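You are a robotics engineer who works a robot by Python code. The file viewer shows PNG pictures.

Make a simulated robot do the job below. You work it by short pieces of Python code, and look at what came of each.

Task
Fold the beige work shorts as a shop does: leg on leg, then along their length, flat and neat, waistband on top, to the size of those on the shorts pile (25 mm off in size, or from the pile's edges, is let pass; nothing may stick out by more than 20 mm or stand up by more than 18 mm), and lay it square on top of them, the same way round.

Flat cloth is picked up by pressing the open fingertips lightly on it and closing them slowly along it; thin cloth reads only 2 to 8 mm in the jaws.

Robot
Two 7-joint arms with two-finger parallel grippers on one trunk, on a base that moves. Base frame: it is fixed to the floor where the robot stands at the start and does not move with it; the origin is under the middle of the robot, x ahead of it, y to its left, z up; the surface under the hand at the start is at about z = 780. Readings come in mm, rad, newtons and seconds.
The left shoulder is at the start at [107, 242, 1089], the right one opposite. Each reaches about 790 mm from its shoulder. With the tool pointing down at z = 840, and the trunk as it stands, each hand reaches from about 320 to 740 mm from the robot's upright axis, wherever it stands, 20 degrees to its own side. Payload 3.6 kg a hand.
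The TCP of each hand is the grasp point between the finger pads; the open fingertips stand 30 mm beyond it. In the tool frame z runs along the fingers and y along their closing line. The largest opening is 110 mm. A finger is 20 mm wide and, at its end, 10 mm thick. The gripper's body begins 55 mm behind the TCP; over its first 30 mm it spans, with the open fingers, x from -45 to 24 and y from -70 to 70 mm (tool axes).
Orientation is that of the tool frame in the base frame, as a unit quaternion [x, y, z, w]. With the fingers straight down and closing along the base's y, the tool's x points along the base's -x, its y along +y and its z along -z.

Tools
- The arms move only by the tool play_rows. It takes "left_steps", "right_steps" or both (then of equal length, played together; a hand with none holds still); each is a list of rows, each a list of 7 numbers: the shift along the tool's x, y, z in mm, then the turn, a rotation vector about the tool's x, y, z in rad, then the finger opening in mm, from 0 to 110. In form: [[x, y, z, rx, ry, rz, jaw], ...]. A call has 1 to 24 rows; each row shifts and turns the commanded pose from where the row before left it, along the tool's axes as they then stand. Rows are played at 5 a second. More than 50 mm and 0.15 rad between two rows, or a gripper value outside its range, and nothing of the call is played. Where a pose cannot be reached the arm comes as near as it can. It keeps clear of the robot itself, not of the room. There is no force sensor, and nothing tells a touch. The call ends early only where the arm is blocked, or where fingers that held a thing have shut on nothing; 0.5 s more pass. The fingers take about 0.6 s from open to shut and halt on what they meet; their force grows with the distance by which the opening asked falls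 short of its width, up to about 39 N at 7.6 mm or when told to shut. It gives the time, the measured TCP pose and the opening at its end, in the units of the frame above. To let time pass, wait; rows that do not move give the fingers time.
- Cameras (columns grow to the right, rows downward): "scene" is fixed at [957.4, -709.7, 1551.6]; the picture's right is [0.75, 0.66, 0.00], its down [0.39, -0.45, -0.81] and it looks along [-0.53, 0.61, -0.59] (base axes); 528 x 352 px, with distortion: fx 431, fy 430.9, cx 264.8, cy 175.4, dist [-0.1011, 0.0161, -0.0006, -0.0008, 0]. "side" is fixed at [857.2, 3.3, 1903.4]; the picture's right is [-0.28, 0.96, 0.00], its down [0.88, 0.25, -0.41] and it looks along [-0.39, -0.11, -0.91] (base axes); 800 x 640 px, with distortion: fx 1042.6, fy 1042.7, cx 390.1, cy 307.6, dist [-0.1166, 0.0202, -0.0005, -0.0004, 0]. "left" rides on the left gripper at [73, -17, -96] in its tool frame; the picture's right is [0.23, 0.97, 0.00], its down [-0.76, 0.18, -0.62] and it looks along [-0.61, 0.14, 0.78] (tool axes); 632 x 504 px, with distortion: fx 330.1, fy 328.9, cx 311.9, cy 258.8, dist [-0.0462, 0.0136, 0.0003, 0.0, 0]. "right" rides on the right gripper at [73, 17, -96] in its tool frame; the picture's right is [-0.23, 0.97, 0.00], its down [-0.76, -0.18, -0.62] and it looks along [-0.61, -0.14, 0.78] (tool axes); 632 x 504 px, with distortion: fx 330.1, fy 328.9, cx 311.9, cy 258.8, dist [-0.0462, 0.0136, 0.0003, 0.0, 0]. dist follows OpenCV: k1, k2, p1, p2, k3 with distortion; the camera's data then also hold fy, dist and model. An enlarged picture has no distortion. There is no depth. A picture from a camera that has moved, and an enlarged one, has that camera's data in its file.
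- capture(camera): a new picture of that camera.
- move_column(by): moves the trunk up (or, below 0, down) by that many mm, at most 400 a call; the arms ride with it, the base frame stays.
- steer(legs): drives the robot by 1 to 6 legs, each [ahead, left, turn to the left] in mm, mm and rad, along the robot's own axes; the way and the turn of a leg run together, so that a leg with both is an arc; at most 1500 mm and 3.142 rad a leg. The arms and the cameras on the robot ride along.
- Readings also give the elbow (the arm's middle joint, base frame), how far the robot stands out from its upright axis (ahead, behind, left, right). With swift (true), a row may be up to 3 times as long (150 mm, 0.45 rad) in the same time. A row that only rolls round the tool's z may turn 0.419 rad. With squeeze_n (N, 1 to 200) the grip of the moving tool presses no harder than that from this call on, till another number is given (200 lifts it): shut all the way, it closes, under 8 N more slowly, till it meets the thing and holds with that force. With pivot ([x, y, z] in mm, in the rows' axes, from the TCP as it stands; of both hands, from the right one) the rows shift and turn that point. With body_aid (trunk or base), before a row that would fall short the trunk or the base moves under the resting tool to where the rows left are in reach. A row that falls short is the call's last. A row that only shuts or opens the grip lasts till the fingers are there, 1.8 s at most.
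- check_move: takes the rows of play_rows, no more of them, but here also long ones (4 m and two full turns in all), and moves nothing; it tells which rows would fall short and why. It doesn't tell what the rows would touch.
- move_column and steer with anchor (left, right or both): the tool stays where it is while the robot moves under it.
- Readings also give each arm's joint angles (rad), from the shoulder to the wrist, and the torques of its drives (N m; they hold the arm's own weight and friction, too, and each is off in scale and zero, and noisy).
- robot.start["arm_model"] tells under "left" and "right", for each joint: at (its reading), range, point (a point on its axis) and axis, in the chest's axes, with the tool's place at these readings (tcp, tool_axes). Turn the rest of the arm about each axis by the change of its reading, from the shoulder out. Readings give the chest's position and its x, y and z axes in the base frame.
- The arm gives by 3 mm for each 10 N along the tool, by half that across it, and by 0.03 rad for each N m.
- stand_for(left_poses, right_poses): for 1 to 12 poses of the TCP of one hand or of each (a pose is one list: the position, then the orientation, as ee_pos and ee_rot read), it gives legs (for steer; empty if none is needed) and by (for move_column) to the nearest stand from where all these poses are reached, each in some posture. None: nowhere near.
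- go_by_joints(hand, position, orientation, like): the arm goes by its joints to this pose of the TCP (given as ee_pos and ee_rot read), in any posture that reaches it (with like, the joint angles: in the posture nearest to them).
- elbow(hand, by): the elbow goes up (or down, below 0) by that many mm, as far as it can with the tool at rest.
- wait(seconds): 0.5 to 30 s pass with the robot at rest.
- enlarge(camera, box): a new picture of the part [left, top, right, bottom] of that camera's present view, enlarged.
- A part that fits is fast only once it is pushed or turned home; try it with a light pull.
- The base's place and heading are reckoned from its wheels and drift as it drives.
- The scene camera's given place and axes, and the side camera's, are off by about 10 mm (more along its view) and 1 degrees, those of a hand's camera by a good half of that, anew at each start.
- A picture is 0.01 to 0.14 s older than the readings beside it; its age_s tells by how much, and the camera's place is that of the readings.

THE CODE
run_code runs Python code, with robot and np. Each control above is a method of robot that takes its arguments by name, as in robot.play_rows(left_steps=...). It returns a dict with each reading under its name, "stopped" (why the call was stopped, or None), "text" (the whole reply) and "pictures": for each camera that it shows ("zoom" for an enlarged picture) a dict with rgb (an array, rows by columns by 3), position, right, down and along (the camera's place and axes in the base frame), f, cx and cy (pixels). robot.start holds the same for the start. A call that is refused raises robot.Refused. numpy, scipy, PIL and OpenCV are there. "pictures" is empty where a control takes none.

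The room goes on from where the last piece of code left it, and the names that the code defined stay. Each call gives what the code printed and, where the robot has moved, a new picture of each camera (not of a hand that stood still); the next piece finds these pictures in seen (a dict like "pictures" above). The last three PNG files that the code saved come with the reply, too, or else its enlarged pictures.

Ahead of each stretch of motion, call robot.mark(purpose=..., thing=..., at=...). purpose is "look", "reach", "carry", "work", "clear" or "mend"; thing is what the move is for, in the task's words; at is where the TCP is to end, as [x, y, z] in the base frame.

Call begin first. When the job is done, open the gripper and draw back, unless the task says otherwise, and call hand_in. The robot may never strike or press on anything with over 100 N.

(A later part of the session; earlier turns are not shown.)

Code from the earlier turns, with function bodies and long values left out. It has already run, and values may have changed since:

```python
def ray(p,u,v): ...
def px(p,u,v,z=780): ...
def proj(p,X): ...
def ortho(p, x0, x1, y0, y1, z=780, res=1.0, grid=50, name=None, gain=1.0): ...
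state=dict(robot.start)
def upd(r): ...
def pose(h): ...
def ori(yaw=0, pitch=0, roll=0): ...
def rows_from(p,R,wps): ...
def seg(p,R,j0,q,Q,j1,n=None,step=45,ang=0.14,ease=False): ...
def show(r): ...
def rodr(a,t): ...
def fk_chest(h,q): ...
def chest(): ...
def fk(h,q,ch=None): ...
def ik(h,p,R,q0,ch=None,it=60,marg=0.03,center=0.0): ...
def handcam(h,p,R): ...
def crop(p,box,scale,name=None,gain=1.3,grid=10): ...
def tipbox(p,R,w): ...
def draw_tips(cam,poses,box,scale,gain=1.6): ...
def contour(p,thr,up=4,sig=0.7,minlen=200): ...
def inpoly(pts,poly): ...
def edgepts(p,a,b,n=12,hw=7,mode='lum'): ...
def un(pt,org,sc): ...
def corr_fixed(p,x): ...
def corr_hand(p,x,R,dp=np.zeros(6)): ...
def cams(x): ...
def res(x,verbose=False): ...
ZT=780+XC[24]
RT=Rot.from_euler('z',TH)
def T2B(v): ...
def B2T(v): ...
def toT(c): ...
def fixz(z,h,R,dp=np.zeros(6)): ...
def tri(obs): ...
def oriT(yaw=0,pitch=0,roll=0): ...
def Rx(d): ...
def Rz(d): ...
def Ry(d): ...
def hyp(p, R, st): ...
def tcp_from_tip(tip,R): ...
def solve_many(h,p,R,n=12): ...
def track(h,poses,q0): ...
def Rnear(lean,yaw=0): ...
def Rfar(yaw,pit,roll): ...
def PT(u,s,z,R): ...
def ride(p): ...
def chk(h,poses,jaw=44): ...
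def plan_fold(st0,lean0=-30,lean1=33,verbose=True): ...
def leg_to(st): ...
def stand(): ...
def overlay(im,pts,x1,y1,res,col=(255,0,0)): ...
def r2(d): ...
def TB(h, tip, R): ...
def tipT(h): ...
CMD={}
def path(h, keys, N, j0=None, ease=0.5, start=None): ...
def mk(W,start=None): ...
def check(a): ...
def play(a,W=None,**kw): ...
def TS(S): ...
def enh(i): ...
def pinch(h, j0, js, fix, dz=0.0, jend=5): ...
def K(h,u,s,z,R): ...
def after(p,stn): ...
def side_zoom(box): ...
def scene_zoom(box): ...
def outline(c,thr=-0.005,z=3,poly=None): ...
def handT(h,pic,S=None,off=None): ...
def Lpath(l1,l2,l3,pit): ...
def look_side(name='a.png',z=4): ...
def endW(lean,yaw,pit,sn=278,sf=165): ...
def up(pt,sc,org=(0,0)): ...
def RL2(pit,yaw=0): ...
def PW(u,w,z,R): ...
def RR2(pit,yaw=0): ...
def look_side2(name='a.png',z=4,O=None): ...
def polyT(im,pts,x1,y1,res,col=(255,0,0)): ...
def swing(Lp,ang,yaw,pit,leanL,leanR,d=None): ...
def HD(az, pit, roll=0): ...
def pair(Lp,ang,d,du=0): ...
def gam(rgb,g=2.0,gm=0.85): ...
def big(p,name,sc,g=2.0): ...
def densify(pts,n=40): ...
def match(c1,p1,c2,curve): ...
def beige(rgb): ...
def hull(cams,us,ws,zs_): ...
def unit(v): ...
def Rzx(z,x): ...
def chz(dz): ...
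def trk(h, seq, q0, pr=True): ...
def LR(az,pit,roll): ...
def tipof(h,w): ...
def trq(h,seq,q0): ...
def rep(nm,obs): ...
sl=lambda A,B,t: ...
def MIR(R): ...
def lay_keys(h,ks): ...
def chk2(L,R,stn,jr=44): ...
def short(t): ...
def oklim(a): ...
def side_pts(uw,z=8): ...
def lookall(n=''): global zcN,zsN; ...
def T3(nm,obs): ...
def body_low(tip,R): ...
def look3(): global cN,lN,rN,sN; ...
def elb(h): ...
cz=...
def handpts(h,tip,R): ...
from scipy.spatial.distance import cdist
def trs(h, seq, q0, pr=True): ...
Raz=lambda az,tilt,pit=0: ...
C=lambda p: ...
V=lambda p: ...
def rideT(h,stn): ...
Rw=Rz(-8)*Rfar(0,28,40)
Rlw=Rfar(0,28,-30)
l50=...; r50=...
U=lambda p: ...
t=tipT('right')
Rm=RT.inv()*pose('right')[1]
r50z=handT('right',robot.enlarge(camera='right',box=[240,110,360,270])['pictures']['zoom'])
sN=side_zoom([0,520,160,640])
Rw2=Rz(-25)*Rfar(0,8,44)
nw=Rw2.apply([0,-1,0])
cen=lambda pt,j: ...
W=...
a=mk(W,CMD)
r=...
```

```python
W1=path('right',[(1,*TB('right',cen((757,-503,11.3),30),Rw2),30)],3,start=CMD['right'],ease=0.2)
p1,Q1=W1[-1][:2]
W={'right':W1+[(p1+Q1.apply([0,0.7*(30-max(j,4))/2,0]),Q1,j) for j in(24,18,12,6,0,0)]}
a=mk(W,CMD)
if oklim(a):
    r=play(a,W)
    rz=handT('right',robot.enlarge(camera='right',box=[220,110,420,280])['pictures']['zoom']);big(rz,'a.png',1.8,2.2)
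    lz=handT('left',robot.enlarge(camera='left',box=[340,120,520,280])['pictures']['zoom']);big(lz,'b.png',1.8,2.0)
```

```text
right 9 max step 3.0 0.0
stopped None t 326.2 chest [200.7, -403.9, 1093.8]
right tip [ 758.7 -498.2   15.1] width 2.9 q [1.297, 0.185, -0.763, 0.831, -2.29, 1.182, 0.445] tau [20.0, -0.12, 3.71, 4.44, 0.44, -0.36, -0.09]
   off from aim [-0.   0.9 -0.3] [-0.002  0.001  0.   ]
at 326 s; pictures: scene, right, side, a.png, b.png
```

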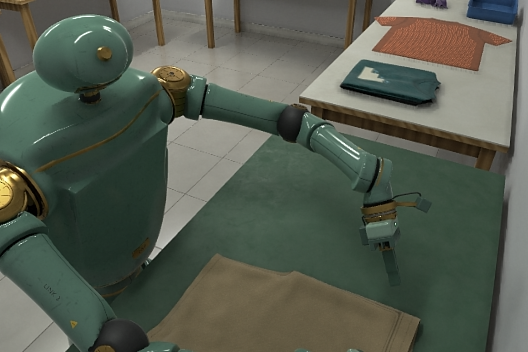

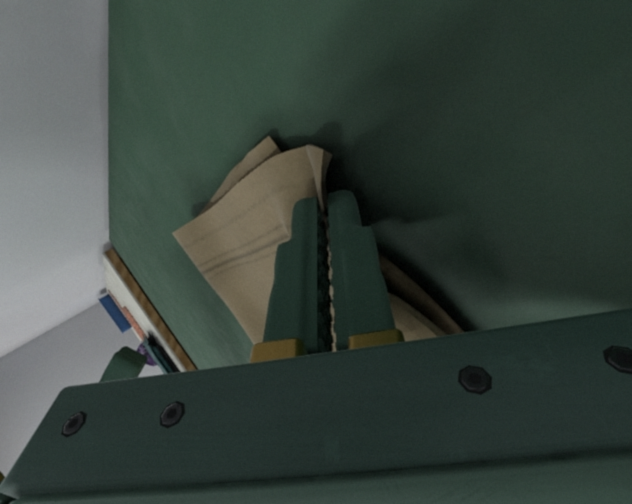

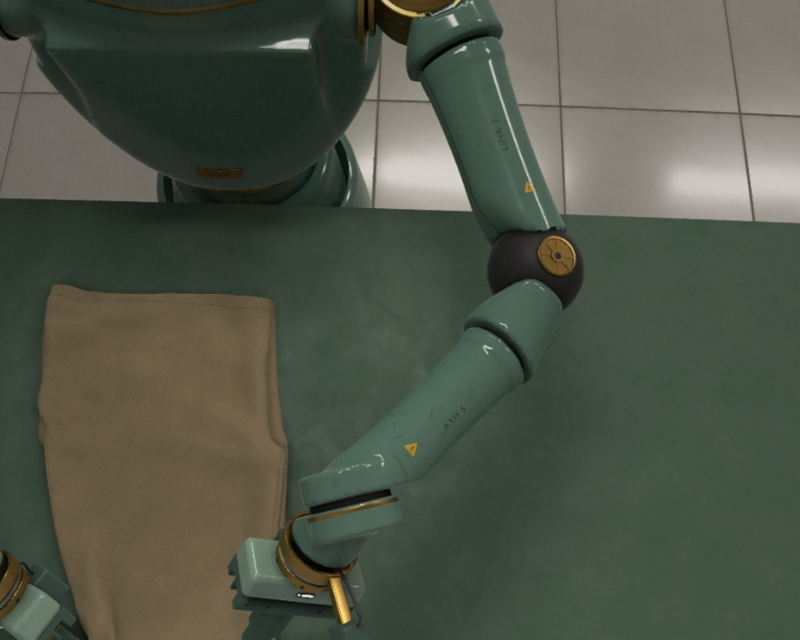

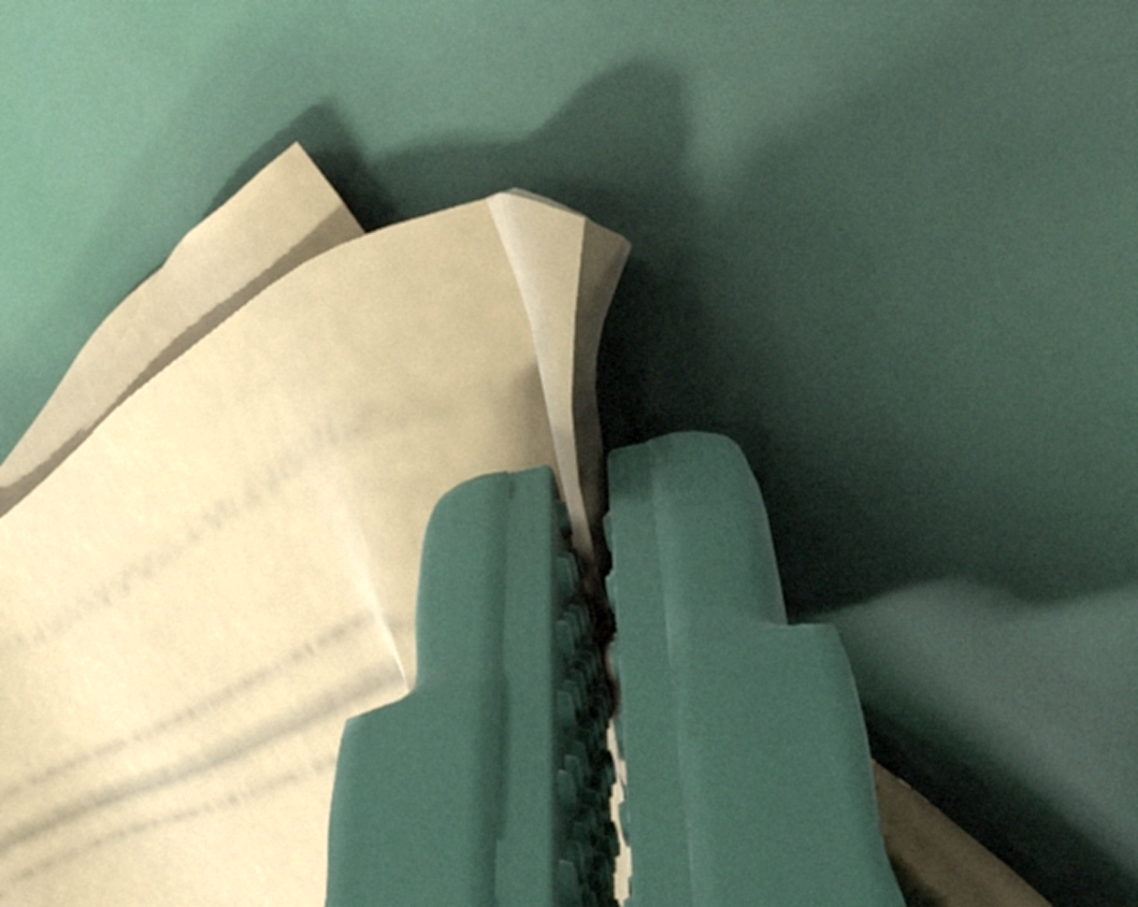

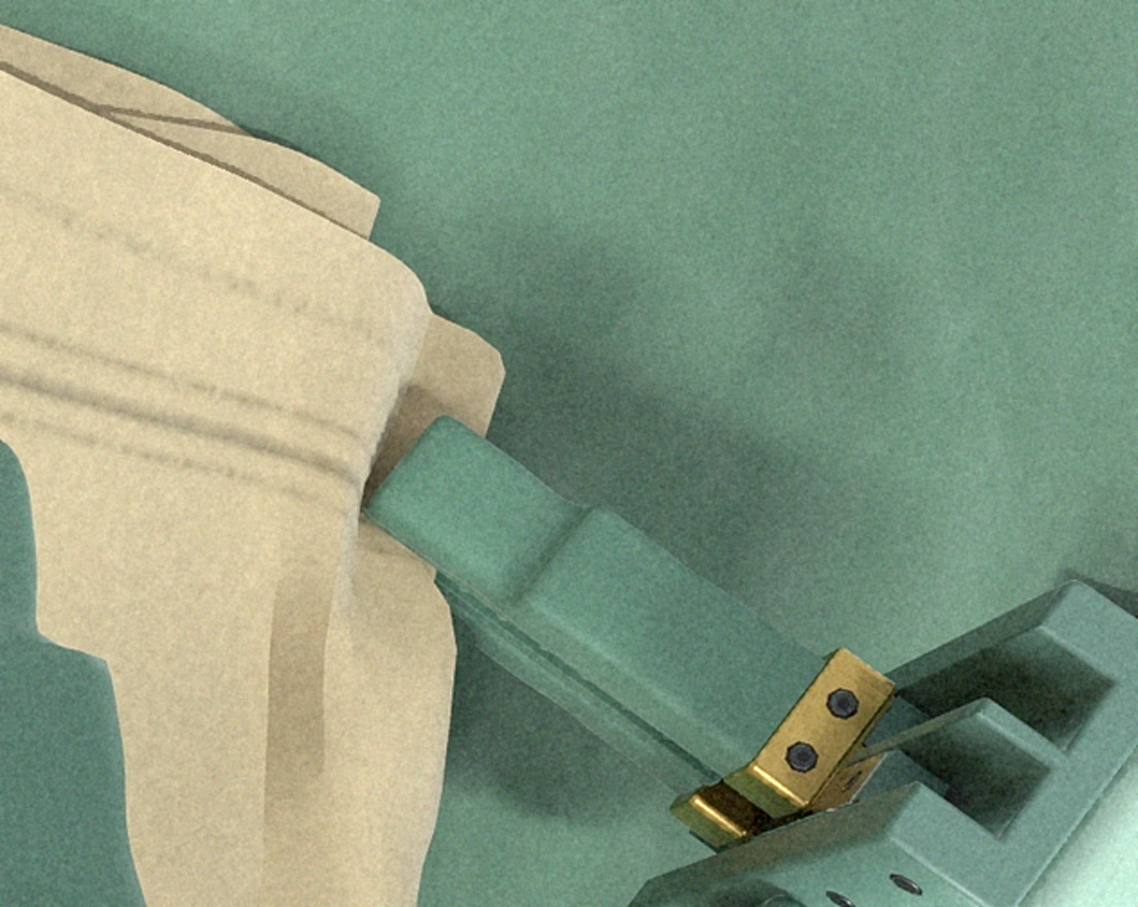

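```python
Rw3=Rz(-19)*Rfar(0,13,47);print(Rw3.as_matrix().T.round(2),body_low((771,-473,21),Rw3))
W={'right':path('right',[(0.35,*TB('right',(763,-501,27),sl(Rw2,Rw3,0.4)),0),(0.75,*TB('right',(772,-482,27),Rw3),0),(1,*TB('right',(772,-473,23),Rw3),0)],8,j0=0,start=CMD['right'],ease=0.3)}
a=mk(W,CMD)
robot.mark(purpose='mend',thing='beige work shorts: waist corner onto waist corner',at=list(map(float,W['right'][-1][0])))
def lookW():
    global rz,lz,cz
    rz=handT('right',robot.enlarge(camera='right',box=[130,60,450,320])['pictures']['zoom']);big(rz,'a.png',1.8,2.2)
    lz=handT('left',robot.enlarge(camera='left',box=[170,40,530,330])['pictures']['zoom']);big(lz,'b.png',1.8,2.0)
    cz=scene_zoom([280,265,440,352]);big(cz,'c.png',2.2,1.8)
if oklim(a) and check(a):
    r=play(a,W);lookW()
```

```text
[[ 0.87 -0.47  0.15]
 [-0.22 -0.64 -0.73]
 [ 0.44  0.6  -0.66]] 19.385606463189276
right 8 max step 8.3 0.023
every row is in reach
stopped None t 328.1 chest [200.7, -403.9, 1093.8]
right tip [ 772.2 -472.    22.6] width 2.9 q [1.325, 0.108, -0.737, 0.717, -2.236, 1.096, 0.339] tau [20.63, -1.11, 2.72, 4.97, 0.31, -0.56, -0.05]
   off from aim [ 0.2  1.  -0.3] [-0.004 -0.002  0.001]
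at 328 s; pictures: scene, right, side, a.png, b.png, c.png
```

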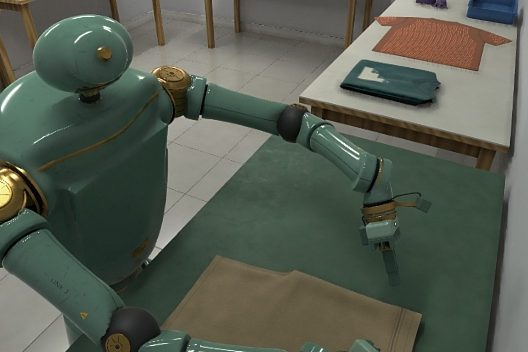

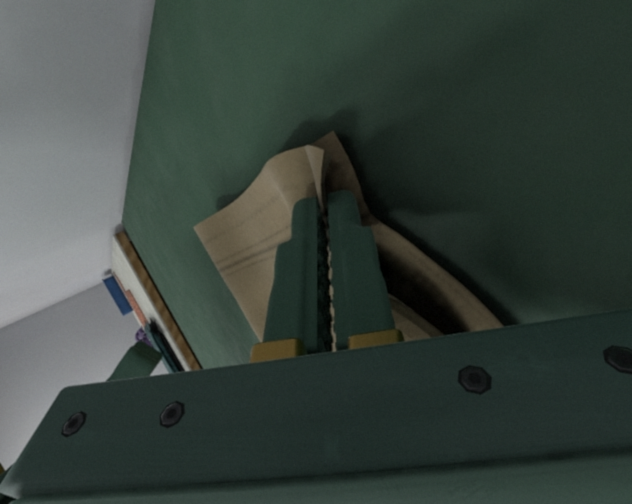

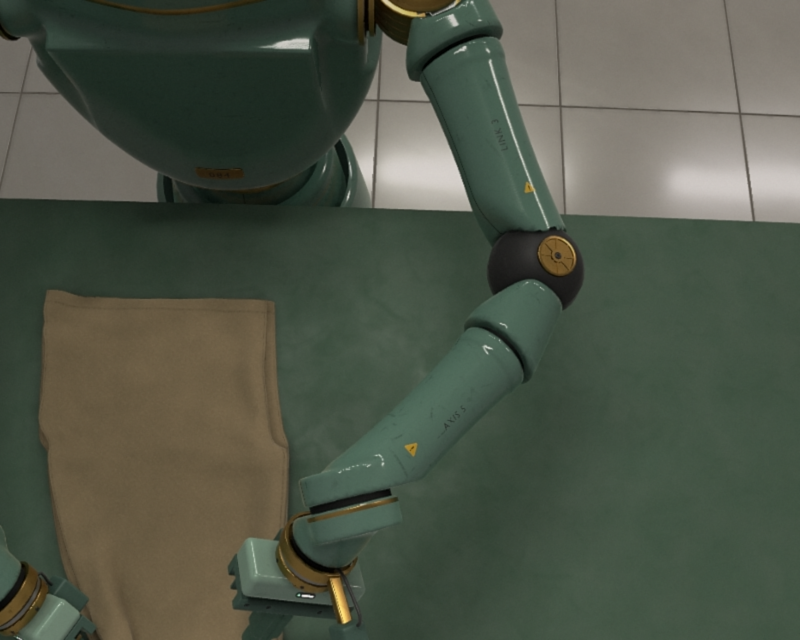

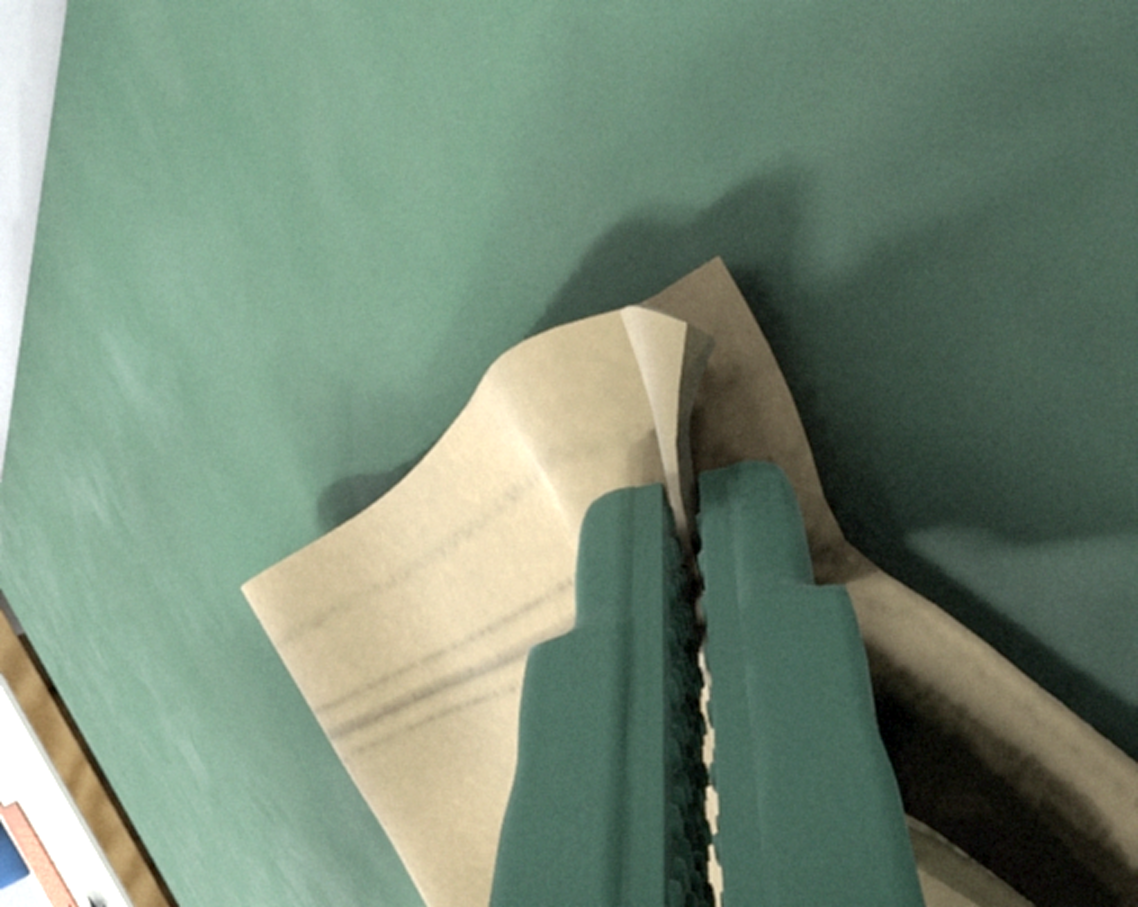

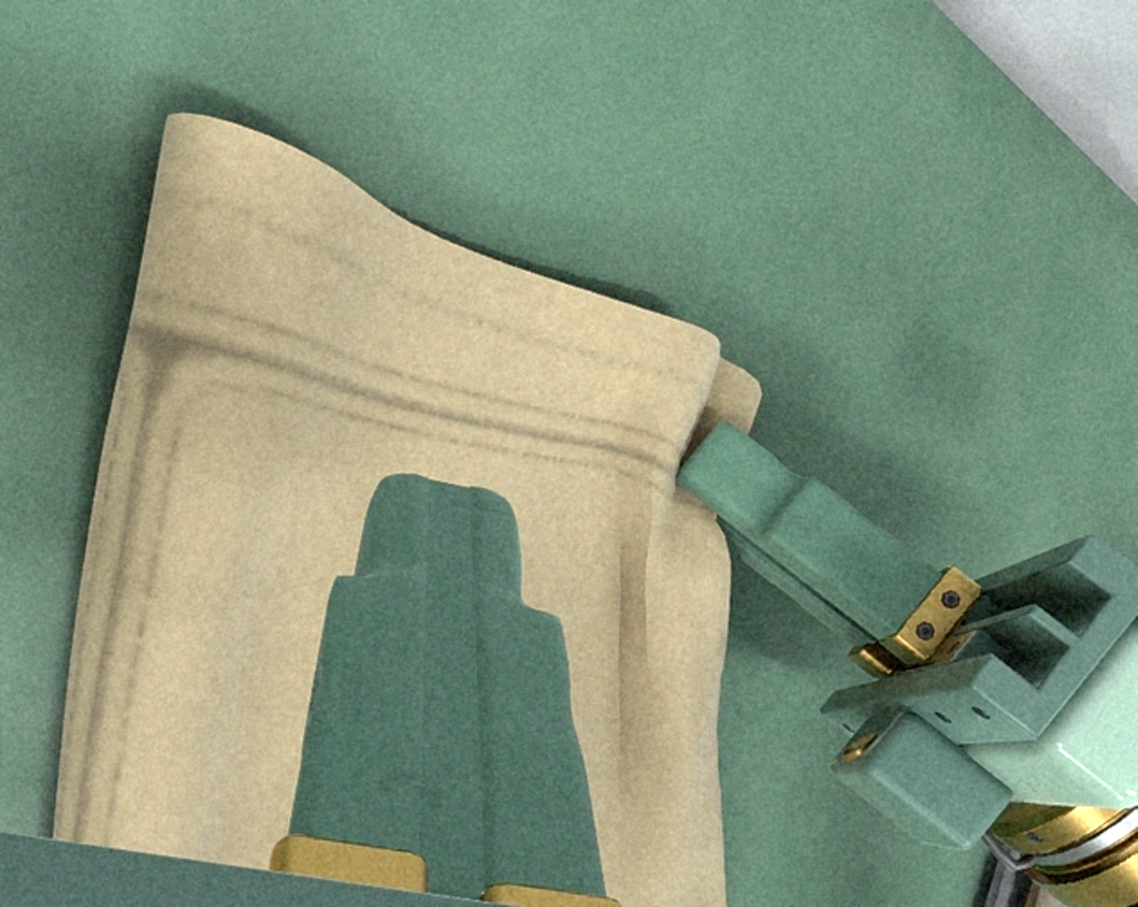

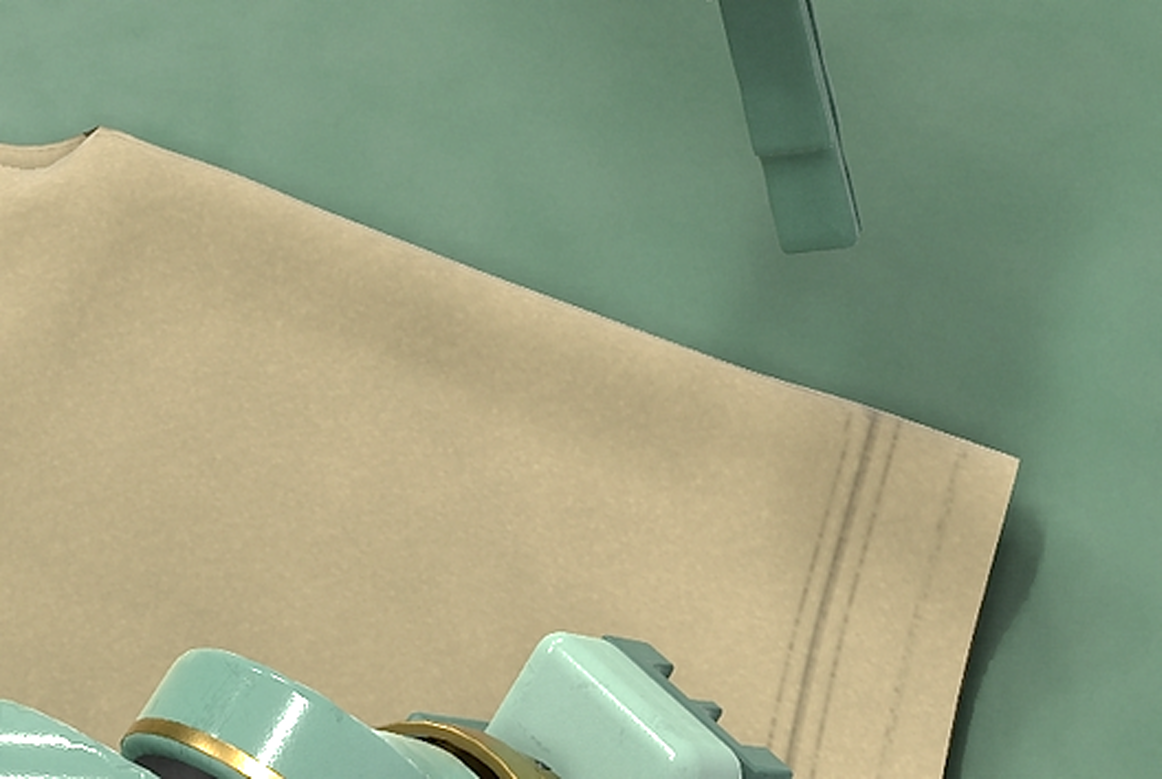

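```python
U=lambda p:up(p,1.8);C=lambda p:up(p,2.2)
print('B corner',px(rz,*U((720,257)),z=ZT+10).round(),'B seam end',px(rz,*U((845,540)),z=ZT+9).round())
T3('A corner',[(rz,U((711,342))),(lz,U((761,393)))])
T3('A kink',[(rz,U((625,310))),(lz,U((720,358)))])
T3('loop top',[(rz,U((243,587))),(cz,C((1019,460)))])
T3('seam x (r,c)',[(rz,U((328,735))),(cz,C((876,410)))])
print('seam x left',[(z,px(lz,*U((162,345)),z=ZT+z)[:2].round()) for z in(20,25,30,35)])
print('apex left',[(z,px(lz,*U((133,325)),z=ZT+z)[:2].round()) for z in(15,20)])
lookall()
sN=side_zoom([0,270,310,640]);big(sN,'b.png',1.5,1.6)
```

```text
B corner [ 803. -482.  792.] B seam end [ 766. -482.  791.]
A corner [ 793. -491.   24.] [0.7, 0.3]
A kink [ 800. -476.   20.] [8.1, 3.5]
loop top [ 800. -336.   39.] [4.3, 2.9]
seam x (r,c) [ 762. -336.   36.] [7.1, 4.8]
seam x left [(20, array([ 760., -318.])), (25, array([ 759., -316.])), (30, array([ 759., -314.])), (35, array([ 758., -312.]))]
apex left [(15, array([ 762., -313.])), (20, array([ 762., -312.]))]
at 328 s; pictures: a.png, c.png, b.png
```

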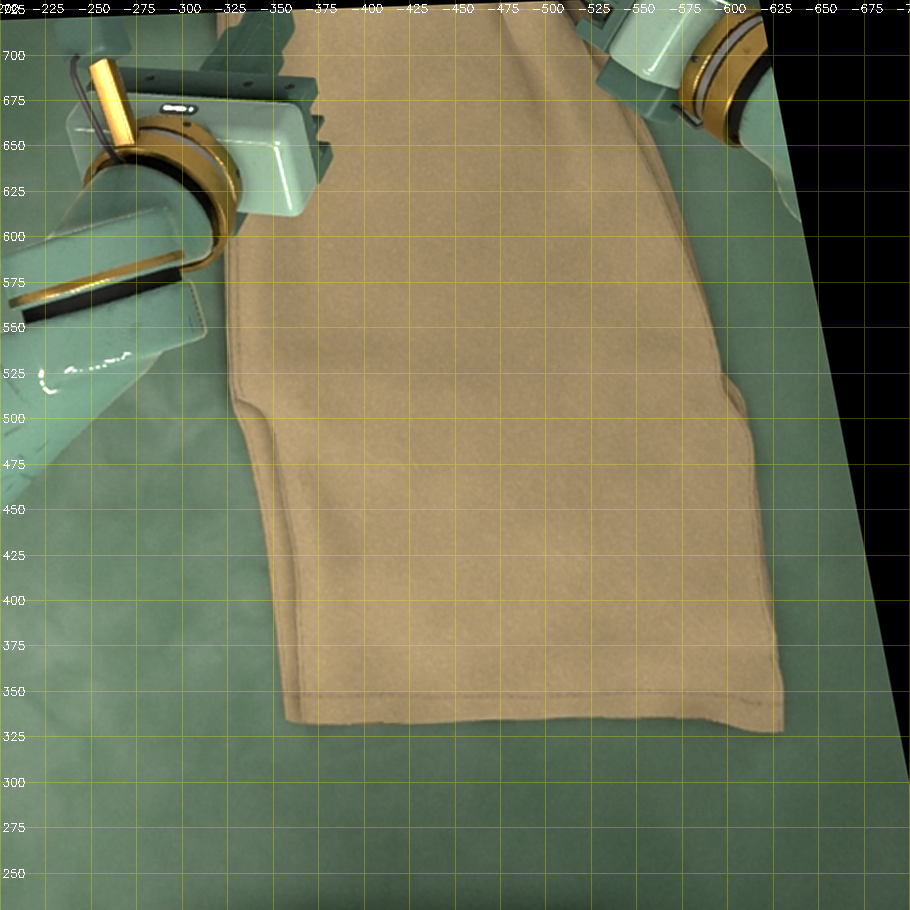

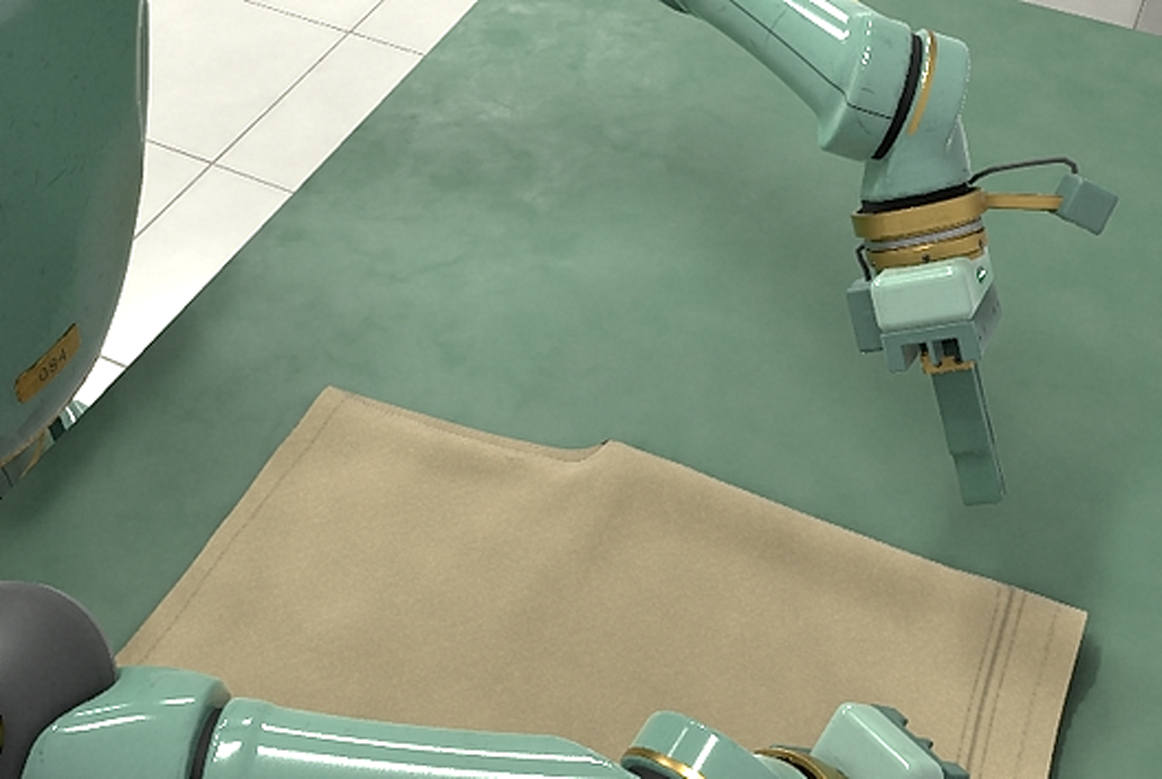

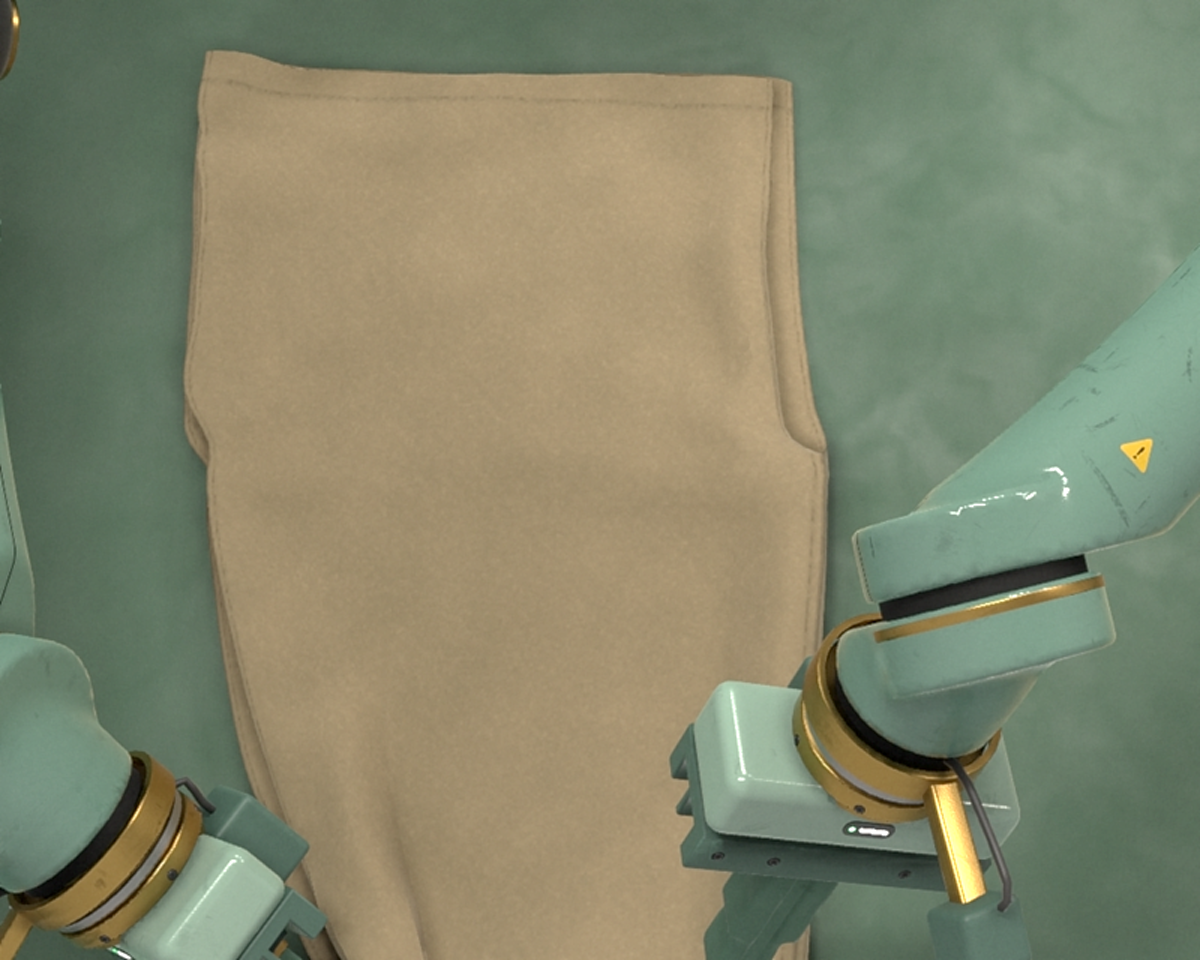

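```python
Rp=Rfar(0,27,0)
print(cdist(handpts('right',tipT('right'),Rw3),handpts('left',(780,-352,52),Rfar(0,27,-12))).min())
trk('left',[('a',(780,-350,52),Rfar(0,27,-12),0),('b',(786,-312,15),Rp,0)],state['left_joint angles'])
W={'left':path('left',[(0.45,*TB('left',(778,-346,54),Rfar(0,27,-12)),0),(0.75,*TB('left',(785,-326,29),Rfar(0,27,-3)),0),(1,*TB('left',(786,-313,15),Rp),0)],10,j0=0,start=CMD['left'],ease=0.3)}
a=mk(W,CMD)
robot.mark(purpose='work',thing='beige work shorts: press the centre fold flat',at=list(map(float,W['left'][-1][0])))
if oklim(a) and check(a):
    r=play(a,W);lookW()
```

```text
48.724729682503224
a        [ 1.6   0.13 -1.27  0.73  1.48 -1.28 -2.14] err 0 0.0 worst 0 0.0 elbow [ 421. -186.  248.] wrist [ 679. -318.  243.]
b        [ 1.58  0.06 -1.33  0.57  1.37 -1.28 -2.22] err 0 0.0 worst 0 0.0 elbow [ 420. -209.  241.] wrist [ 685. -321.  210.]
left 10 max step 15.3 0.077
every row is in reach
stopped None t 330.6 chest [200.7, -403.9, 1093.9]
left tip [ 786.7 -311.8   14.6] width 0.0 q [1.593, 0.051, -1.363, 0.553, 1.396, -1.267, -2.224] tau [26.17, 0.06, 2.03, 2.38, -0.22, 0.16, -0.03]
   off from aim [ 0.8  1.2 -0.3] [-0.001  0.003  0.004]
at 331 s; pictures: scene, left, side, a.png, b.png, c.png
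```

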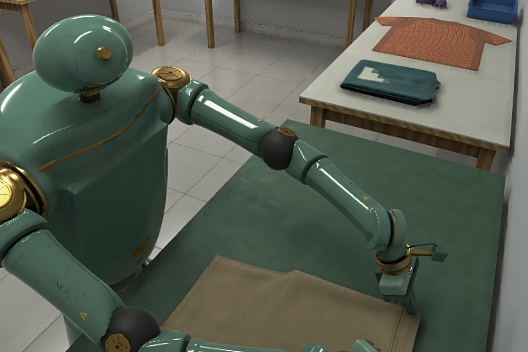

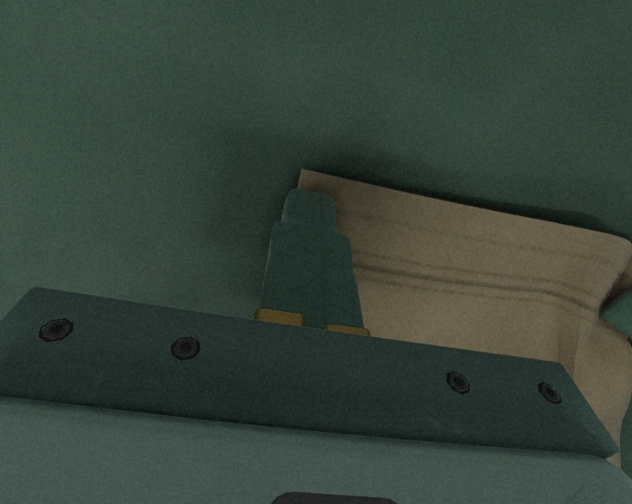

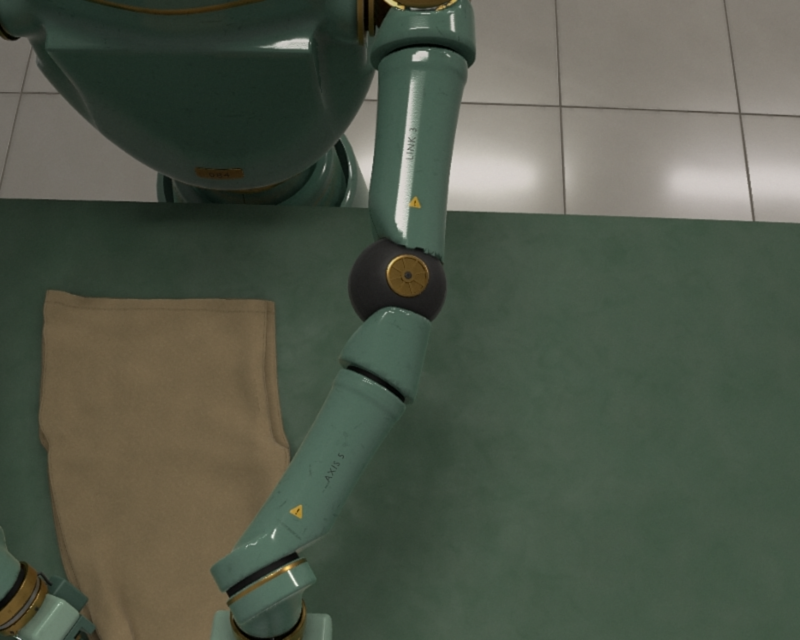

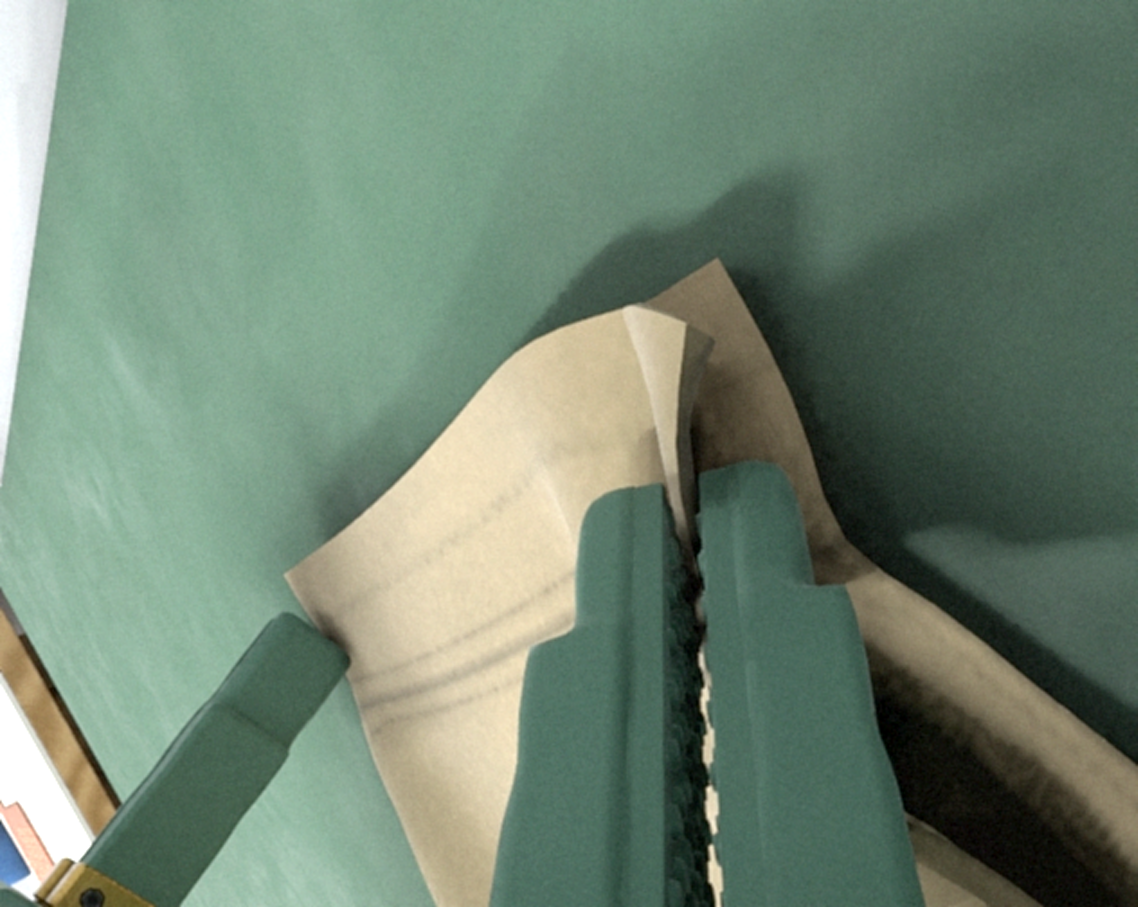

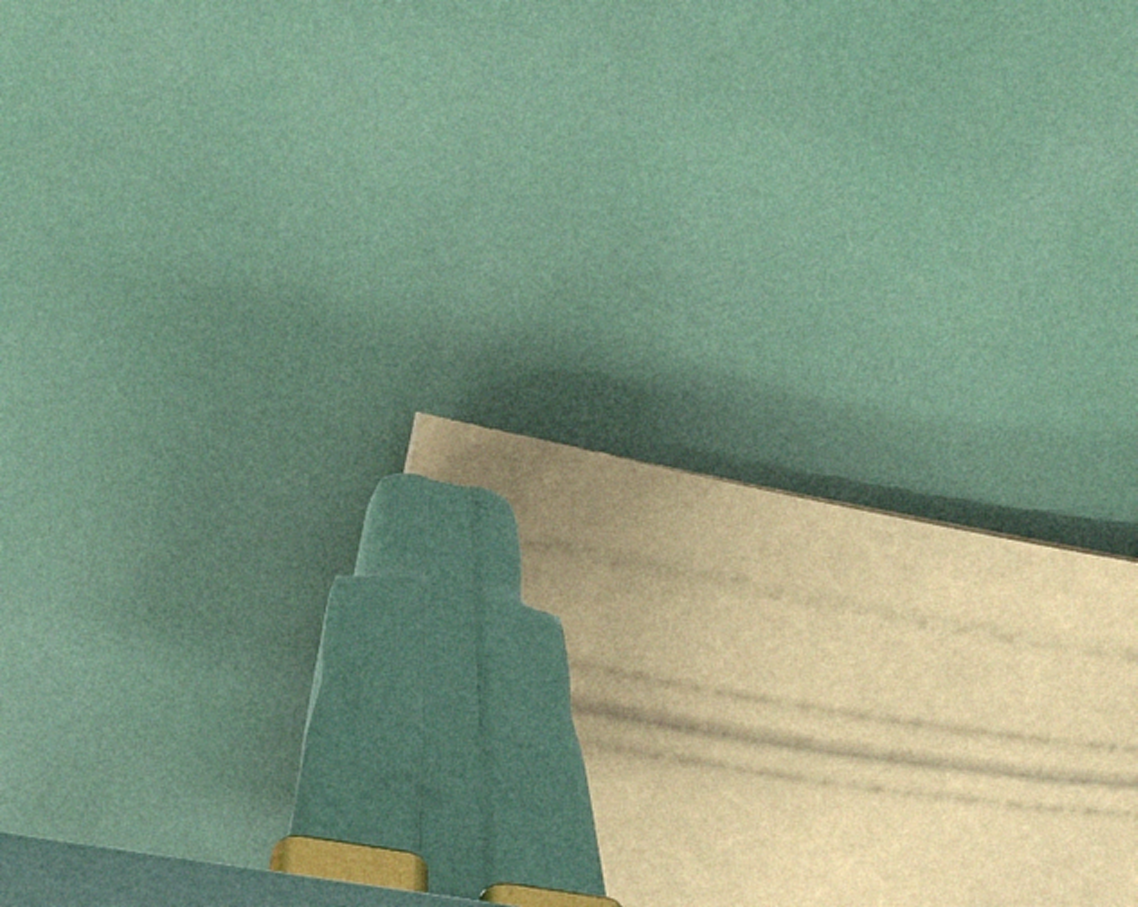

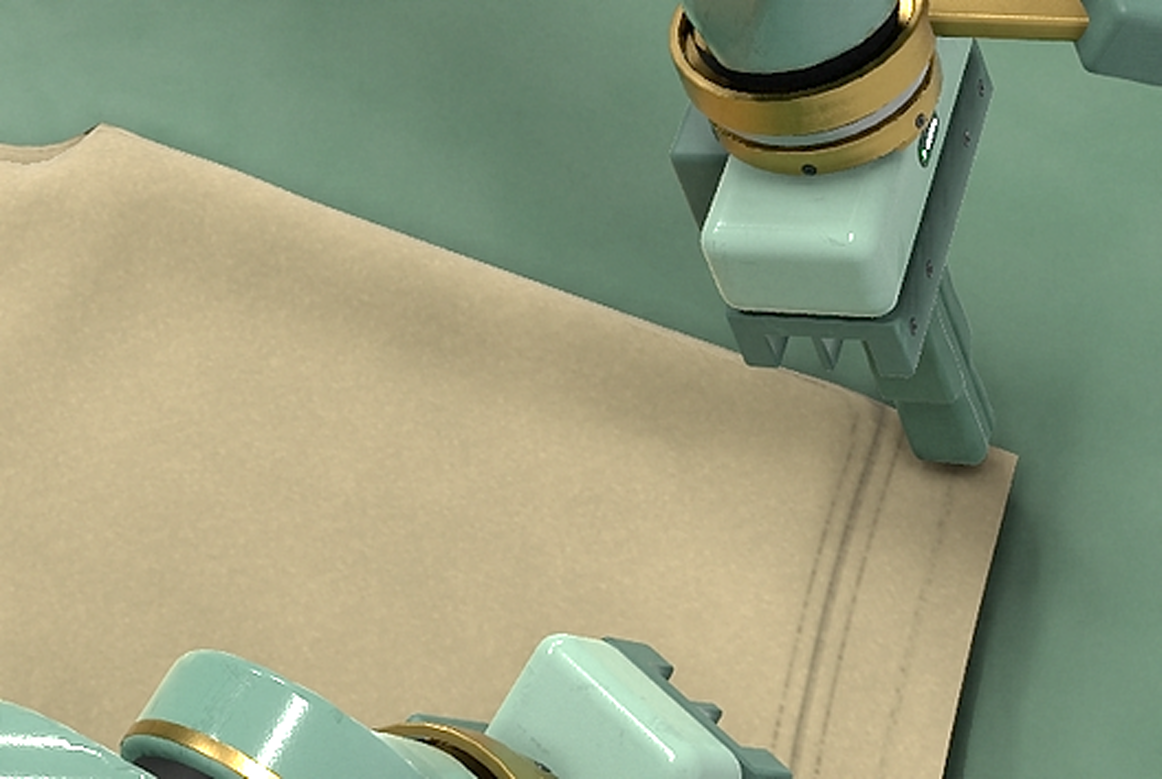

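```python
W={'left':path('left',[(1,*TB('left',(786,-314,8.5),Rp),0)],2,j0=0,start=CMD['left'])}
r=play(mk(W,CMD),W)
```

```text
left 2 max step 3.3 0.0
stopped None t 331.4 chest [200.2, -404.0, 1094.0]
left tip [ 787.  -313.1   10.8] width 0.0 q [1.588, 0.044, -1.365, 0.539, 1.388, -1.251, -2.232] tau [21.53, -0.81, 1.42, 2.58, 0.06, 0.01, 0.0]
   off from aim [1.  0.9 2.3] [-0.    -0.001  0.004]
at 331 s; pictures: scene, left, side
```

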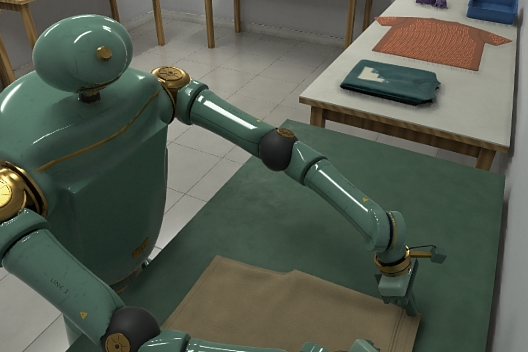

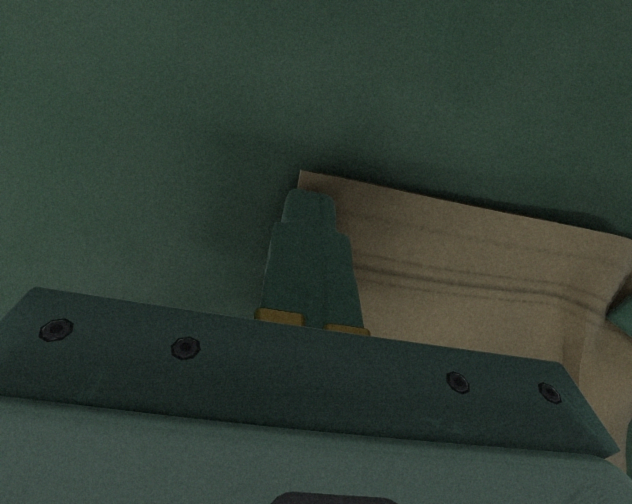

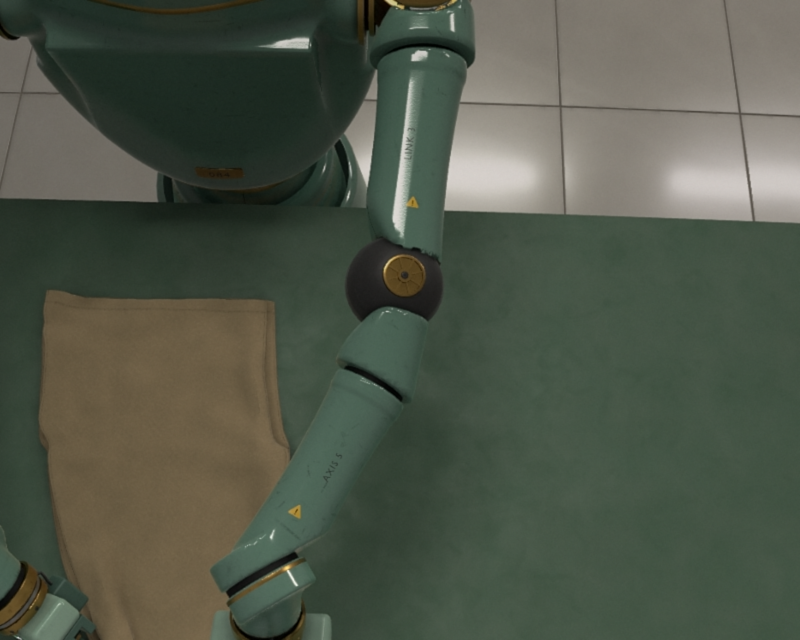

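```python
W={'left':path('left',[(0.45,*TB('left',(779,-315,32),Rp),0),(1,*TB('left',(742,-320,46),Rfar(0,24,0)),0)],5,j0=0,start=CMD['left'],ease=0.3)}
r=play(mk(W,CMD),W);lookW()
```

```text
left 5 max step 15.6 0.023
stopped None t 332.7 chest [200.2, -403.9, 1094.6]
left tip [ 742.4 -319.4   45.7] width 0.0 q [1.628, 0.23, -1.414, 0.983, 1.501, -1.492, -1.918] tau [25.87, -0.98, 3.81, 2.04, -0.13, 0.02, -0.15]
   off from aim [ 0.4  0.7 -0.3] [-0.004 -0.     0.004]
at 333 s; pictures: scene, left, side, a.png, b.png, c.png
```

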